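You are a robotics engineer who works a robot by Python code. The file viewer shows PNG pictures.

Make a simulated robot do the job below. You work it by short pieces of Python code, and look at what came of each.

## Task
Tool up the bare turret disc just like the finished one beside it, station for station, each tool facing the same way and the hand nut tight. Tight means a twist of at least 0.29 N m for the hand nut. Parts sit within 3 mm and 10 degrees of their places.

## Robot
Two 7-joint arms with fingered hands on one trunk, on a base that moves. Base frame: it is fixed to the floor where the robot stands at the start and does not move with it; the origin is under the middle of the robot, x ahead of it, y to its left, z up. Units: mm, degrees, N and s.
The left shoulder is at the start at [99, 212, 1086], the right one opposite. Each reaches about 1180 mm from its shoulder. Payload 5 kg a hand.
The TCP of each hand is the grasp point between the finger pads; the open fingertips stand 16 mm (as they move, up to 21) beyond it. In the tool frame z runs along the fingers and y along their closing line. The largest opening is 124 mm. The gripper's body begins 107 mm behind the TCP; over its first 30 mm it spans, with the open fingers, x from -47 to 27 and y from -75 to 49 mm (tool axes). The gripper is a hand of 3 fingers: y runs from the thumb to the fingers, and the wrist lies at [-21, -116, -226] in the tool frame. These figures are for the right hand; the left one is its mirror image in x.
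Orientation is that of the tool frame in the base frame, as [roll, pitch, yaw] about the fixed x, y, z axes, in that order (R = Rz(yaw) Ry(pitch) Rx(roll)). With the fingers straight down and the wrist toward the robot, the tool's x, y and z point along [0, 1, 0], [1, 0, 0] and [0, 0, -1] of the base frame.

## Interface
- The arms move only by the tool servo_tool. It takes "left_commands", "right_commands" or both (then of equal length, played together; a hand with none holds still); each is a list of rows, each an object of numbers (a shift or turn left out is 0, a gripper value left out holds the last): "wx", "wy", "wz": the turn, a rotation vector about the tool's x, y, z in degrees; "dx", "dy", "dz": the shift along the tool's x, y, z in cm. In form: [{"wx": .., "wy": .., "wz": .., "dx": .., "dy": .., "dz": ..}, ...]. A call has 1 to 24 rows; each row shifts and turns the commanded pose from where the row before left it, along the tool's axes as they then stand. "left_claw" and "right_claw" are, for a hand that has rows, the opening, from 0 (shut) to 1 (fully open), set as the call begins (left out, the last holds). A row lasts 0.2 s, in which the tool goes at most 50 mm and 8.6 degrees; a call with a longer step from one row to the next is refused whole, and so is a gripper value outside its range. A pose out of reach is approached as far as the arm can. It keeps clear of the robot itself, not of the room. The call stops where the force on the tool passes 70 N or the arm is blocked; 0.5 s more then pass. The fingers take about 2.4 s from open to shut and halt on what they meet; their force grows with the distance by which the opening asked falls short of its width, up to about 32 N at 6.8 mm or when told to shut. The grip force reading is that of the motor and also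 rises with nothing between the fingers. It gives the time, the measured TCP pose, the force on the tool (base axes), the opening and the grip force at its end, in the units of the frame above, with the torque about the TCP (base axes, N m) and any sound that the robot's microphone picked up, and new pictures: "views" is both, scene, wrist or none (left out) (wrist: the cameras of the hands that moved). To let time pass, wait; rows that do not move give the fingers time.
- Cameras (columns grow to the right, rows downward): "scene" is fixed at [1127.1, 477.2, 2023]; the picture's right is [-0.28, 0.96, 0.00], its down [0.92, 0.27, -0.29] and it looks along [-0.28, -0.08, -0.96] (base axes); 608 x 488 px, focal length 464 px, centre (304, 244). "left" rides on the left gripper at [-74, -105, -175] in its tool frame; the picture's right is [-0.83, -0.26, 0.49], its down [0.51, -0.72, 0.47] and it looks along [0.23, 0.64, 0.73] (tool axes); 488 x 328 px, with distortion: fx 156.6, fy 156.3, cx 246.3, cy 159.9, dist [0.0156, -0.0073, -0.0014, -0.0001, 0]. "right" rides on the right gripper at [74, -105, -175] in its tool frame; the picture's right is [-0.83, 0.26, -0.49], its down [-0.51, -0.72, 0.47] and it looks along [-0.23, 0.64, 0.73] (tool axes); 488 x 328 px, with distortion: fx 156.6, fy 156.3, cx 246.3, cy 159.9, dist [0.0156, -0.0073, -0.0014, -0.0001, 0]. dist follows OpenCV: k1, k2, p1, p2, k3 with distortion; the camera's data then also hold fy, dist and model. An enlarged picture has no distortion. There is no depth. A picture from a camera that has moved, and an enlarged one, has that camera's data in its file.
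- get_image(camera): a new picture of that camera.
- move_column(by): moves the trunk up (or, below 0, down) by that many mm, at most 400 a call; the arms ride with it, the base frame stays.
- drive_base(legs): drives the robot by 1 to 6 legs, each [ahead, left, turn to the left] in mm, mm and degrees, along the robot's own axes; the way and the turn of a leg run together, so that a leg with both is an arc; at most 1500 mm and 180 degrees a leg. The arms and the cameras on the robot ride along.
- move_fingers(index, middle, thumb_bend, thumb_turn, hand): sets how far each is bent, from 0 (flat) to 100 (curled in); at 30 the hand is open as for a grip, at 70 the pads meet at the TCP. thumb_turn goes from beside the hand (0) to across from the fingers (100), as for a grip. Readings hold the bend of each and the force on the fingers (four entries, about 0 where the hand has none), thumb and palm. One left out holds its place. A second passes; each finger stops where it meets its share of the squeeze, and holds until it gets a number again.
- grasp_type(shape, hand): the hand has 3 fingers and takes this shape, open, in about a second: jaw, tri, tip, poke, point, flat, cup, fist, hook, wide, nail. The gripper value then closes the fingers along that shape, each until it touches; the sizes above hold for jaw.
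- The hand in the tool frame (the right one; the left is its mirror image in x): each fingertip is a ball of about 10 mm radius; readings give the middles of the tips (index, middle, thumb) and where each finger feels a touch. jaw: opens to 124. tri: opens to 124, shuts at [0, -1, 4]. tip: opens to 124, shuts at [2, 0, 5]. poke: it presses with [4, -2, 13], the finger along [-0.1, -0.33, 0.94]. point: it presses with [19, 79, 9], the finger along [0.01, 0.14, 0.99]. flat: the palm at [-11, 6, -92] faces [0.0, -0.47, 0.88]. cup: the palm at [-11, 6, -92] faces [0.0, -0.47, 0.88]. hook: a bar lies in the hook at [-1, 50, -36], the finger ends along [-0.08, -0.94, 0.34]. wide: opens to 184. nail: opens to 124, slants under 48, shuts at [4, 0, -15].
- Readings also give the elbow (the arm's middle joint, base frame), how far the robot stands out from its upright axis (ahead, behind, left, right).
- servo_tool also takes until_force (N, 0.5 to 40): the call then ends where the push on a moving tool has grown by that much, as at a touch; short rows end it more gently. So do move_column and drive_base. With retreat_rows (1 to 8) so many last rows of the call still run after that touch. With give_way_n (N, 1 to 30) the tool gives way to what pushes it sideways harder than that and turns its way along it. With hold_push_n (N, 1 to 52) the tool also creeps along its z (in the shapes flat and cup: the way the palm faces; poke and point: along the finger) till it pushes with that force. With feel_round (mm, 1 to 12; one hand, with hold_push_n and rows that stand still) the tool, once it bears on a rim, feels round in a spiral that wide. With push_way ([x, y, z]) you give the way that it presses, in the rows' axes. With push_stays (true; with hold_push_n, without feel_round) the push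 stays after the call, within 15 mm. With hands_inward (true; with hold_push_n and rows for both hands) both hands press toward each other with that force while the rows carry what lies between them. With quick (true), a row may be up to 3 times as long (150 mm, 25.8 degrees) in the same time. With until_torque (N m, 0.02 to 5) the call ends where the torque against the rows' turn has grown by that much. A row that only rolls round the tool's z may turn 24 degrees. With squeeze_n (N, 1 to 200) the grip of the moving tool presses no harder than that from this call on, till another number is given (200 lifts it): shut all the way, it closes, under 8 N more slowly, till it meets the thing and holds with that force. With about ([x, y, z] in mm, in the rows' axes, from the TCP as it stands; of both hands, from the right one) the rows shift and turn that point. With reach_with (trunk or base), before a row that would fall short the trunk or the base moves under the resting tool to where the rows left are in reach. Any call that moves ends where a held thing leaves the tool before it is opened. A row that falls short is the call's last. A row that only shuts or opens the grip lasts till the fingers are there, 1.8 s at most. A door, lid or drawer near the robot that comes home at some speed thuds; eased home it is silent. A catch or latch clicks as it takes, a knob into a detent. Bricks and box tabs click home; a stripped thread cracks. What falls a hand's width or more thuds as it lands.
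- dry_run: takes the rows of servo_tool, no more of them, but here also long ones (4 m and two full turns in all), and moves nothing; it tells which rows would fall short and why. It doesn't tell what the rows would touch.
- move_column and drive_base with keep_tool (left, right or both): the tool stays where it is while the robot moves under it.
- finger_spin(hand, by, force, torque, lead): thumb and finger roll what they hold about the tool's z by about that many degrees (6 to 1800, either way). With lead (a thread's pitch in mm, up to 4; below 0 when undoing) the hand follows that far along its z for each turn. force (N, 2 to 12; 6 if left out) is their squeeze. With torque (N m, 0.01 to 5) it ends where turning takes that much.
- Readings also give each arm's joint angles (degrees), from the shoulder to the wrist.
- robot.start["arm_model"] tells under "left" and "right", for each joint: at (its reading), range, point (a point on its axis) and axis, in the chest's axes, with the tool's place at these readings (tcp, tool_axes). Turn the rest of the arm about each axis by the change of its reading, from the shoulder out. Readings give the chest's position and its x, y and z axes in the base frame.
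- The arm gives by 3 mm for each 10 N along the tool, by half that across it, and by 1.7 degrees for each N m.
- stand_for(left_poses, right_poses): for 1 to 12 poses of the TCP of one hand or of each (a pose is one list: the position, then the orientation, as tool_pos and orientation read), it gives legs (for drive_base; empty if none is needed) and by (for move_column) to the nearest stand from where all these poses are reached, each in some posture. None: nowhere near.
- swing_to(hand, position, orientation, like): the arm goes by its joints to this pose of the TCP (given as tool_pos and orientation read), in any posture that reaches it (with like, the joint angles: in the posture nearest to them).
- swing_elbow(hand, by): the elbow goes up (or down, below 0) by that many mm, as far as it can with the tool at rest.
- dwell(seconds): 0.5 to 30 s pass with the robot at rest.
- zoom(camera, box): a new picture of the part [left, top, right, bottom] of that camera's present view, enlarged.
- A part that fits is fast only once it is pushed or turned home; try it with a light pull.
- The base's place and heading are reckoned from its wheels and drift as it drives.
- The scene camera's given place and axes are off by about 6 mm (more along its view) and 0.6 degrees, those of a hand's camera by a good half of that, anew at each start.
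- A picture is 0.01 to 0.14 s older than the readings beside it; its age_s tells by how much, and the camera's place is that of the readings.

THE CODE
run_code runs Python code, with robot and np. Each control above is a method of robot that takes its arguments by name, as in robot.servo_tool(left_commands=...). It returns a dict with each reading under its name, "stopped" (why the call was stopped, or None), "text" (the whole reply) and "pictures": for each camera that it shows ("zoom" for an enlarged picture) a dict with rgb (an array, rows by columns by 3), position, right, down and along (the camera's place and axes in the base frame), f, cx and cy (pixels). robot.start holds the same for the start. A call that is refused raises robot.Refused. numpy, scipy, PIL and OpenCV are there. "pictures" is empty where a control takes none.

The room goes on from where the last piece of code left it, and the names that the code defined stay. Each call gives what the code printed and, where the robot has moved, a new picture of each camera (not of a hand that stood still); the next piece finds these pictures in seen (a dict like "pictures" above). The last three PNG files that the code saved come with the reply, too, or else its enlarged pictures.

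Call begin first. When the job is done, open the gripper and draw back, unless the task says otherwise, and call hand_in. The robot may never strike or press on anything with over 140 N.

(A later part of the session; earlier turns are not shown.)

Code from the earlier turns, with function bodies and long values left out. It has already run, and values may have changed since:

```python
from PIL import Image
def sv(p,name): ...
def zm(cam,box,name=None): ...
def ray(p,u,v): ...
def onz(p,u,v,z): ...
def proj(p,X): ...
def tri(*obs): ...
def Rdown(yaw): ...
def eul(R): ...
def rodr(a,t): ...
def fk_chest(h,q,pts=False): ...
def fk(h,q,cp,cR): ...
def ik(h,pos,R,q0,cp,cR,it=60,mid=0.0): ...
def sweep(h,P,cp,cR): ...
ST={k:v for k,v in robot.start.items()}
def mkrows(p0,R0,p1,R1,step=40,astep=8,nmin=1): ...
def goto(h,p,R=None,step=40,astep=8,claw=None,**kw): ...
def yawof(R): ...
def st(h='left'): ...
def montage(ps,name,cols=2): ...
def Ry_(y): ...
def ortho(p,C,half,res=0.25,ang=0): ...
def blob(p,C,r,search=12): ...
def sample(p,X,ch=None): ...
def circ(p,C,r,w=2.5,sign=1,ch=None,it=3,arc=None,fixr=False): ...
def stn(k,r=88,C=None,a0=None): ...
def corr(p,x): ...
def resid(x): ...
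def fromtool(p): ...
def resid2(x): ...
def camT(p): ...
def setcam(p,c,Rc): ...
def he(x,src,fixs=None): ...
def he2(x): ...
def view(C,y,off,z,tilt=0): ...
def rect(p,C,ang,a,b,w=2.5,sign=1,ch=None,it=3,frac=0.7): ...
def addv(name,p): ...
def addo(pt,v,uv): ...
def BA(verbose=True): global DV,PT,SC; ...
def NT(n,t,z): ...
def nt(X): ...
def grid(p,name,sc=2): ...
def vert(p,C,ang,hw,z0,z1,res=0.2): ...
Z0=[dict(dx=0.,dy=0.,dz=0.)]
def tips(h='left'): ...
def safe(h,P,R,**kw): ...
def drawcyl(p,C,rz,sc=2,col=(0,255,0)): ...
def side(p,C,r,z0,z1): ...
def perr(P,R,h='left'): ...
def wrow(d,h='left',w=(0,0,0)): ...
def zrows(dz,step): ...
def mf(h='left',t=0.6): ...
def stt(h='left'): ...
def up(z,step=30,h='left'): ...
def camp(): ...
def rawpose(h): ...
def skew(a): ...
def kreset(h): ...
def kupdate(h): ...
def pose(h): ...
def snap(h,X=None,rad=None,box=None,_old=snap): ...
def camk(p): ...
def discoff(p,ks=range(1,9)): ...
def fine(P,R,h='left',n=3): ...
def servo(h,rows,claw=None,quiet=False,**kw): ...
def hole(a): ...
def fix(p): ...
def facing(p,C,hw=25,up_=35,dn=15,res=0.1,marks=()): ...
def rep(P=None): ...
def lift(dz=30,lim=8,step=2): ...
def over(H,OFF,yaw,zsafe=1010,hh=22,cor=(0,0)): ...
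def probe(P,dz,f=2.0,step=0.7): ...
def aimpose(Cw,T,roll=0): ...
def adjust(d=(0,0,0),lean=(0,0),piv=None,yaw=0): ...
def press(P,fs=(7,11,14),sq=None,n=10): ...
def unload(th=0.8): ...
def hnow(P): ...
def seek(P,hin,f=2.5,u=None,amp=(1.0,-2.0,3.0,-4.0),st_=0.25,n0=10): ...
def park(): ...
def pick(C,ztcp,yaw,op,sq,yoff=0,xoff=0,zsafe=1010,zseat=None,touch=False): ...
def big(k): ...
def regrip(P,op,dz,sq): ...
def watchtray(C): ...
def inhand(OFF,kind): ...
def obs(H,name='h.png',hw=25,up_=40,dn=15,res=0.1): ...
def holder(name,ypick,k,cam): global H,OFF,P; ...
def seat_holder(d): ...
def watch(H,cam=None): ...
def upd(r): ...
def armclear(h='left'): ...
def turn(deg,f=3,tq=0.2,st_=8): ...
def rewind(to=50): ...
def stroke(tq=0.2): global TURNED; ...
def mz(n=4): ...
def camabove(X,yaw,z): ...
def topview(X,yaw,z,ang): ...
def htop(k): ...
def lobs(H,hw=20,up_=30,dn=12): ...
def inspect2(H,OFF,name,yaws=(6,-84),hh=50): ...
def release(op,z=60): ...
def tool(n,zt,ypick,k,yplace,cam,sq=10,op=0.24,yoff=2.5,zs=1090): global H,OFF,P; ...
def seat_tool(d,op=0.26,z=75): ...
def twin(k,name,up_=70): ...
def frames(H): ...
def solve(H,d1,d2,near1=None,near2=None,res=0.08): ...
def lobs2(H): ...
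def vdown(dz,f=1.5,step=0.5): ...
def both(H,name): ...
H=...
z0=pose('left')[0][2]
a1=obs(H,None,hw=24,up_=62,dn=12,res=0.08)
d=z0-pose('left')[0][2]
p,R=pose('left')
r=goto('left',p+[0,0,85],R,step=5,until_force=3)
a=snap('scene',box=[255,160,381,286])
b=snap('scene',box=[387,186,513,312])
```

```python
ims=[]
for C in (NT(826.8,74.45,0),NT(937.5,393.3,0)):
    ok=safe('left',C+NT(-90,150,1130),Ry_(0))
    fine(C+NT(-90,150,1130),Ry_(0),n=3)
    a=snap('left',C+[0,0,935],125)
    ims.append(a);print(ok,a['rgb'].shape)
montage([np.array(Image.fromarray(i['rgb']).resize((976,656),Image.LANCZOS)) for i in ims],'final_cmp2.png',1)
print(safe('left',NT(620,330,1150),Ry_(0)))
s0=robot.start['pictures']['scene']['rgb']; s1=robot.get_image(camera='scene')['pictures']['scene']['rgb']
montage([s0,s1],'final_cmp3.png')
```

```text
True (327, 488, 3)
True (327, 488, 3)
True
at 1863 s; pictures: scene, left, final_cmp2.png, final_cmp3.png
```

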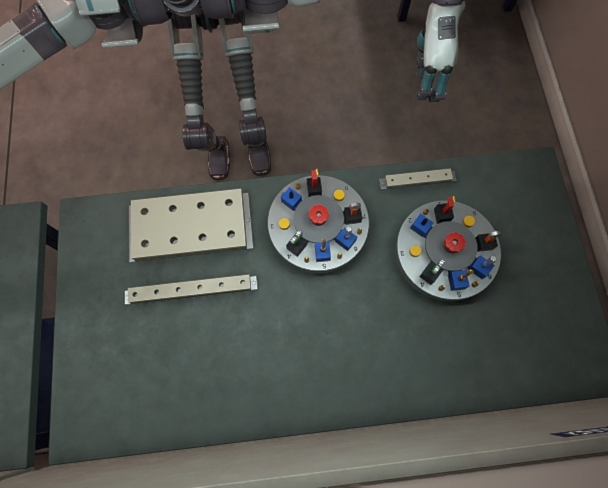

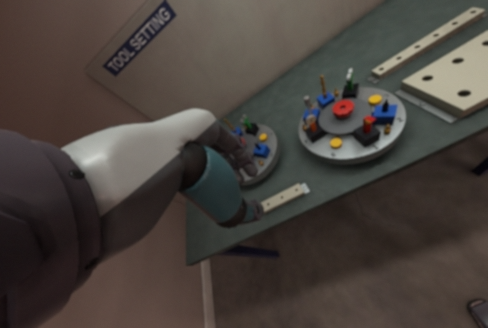

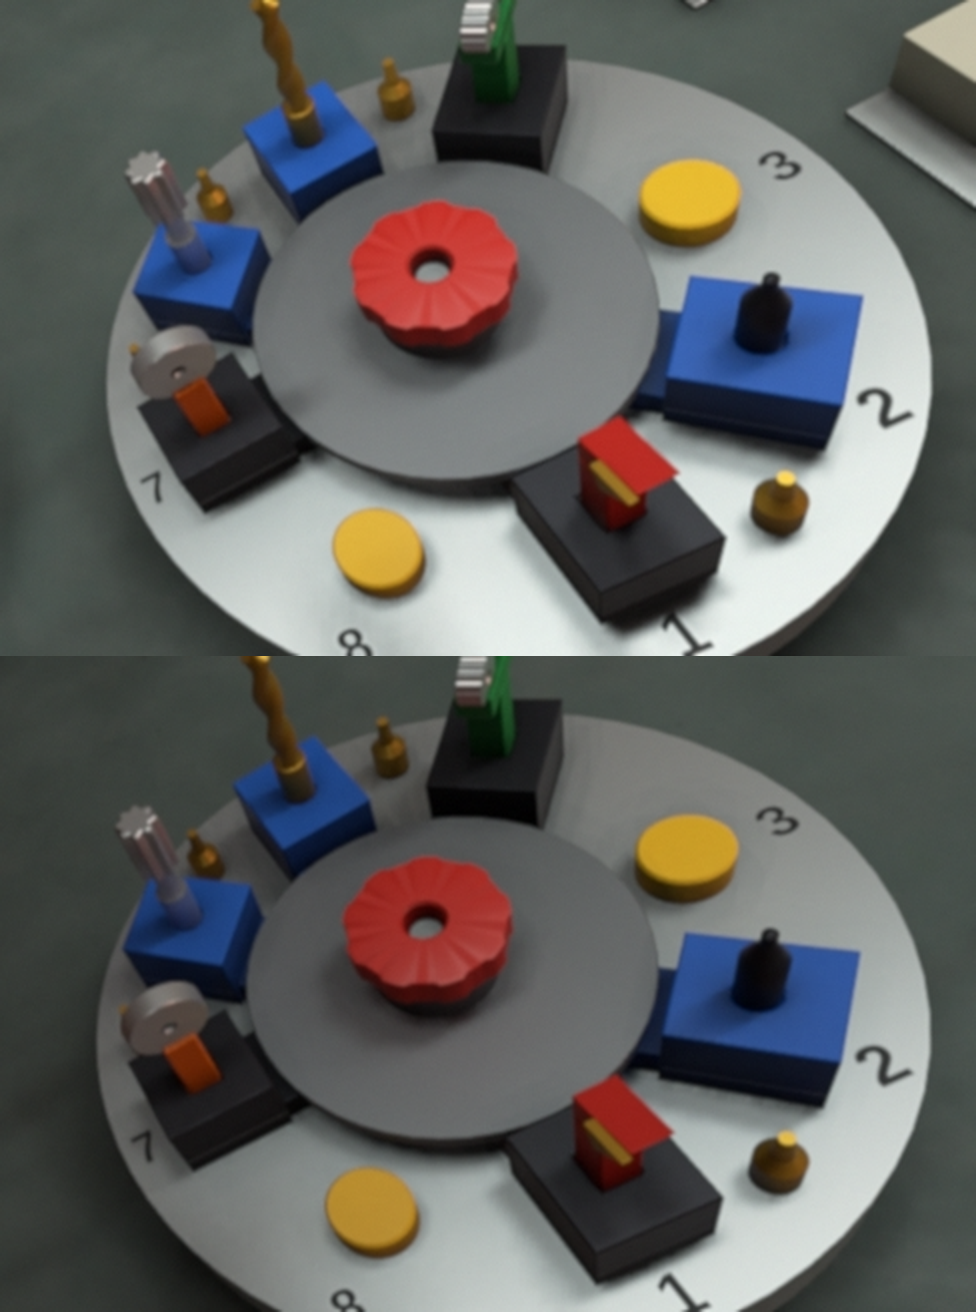

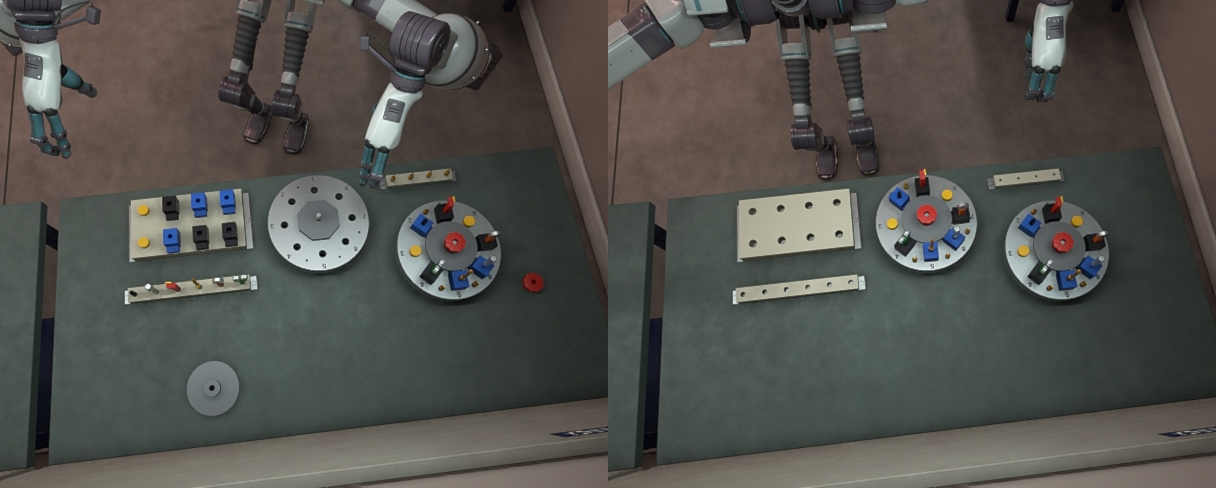

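```python
print(nt(pose('right')[0]),nt(pose('left')[0]))
r=robot.grasp_type(shape='jaw',hand='right');print(r['stopped'])
r=robot.grasp_type(shape='jaw',hand='left');print(r['stopped'])
r=robot.servo_tool(left_commands=Z0*8,right_commands=Z0*8,left_claw=1.0,right_claw=1.0)
print(r['text'][:1200])
```

```text
[ 905.99 -605.86 1173.4 ] [ 621.95  329.6  1150.04]
None
None
time_s: 1866.6
left_tool_pos: [444.4, 547.1, 1149.4]
left_orientation: [-179.9, -0.1, 112.8]
left_wrist_force: [-0.5, -0.4, 0.2]
left_mean force: [-0.02, -0.09, 0.06]
left_moment: [-0.03, 0.05, 0.03]
left_opening: 117.5
left_gripper_force: 0.1
left_shape: jaw
left_bend: [30.0, 30.0, 34.0, 97.0]
left_finger forces: [0.0, 0.0, 0.0, 0.0, 0.0, 0.0]
left_fingertips: [[-9.9, 72.1, 3.6], [15.1, 72.2, 5.0], [0.3, -72.2, 2.0]]
left_joint angles: [140.6, 98.2, -60.9, 119.2, 95.9, -94.3, 22.2]
left_elbow: [-12.2, 524.5, 1094.0]
right_tool_pos: [1070.2, -202.4, 1173.2]
right_orientation: [105.8, 0.2, -159.0]
right_wrist_force: [-0.4, -0.8, 0.3]
right_mean force: [-0.04, 0.06, -0.07]
right_moment: [-0.01, 0.0, 0.02]
right_opening: 122.4
right_gripper_force: 0.0
right_shape: jaw
right_bend: [30.0, 30.0, 30.0, 97.0]
right_finger forces: [0.1, 0.0, 0.1, 0.0, 0.1, 0.1]
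right_fingertips: [[9.3, 69.5, 4.3], [-15.8, 70.6, 5.0], [1.1, -72.1, 2.7]]
right_joint angles: [119.4, 61.6, -73.2, 63.4, 13.0, 84.8, 96.6]
right_elbow: [765.9, -567.5, 1068.1]
left joints allow a turn about the tool's z of: [100.0, -40.0]
right joints allow a turn about the tool's z of: [70.0, -40.0]
trunk travel left (down, up): [
at 1867 s; pictures: scene, right, left
```

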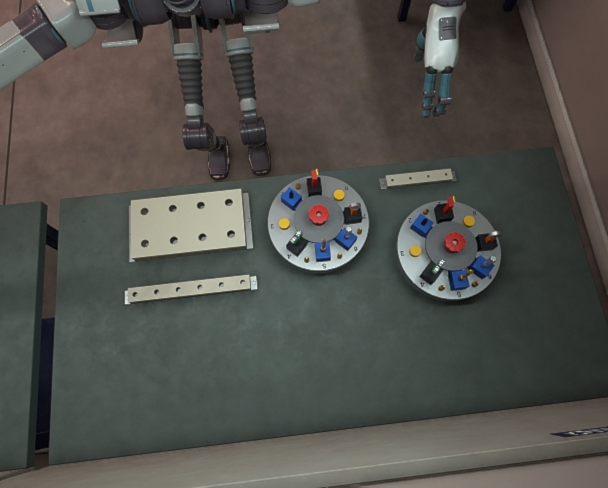

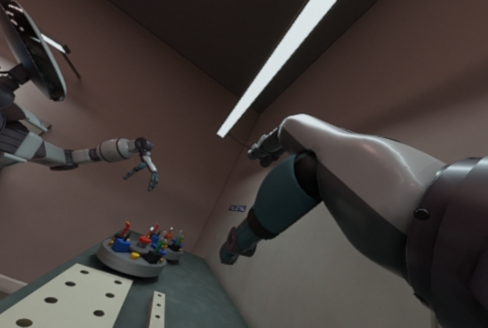

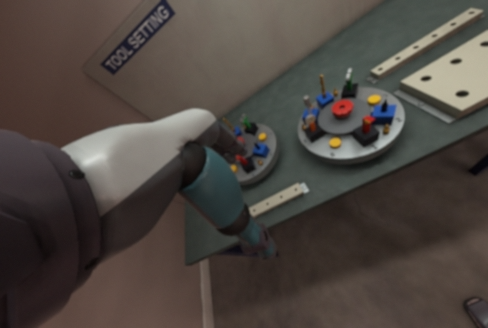

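Request:
hand_in()

```text
Handed in.
```

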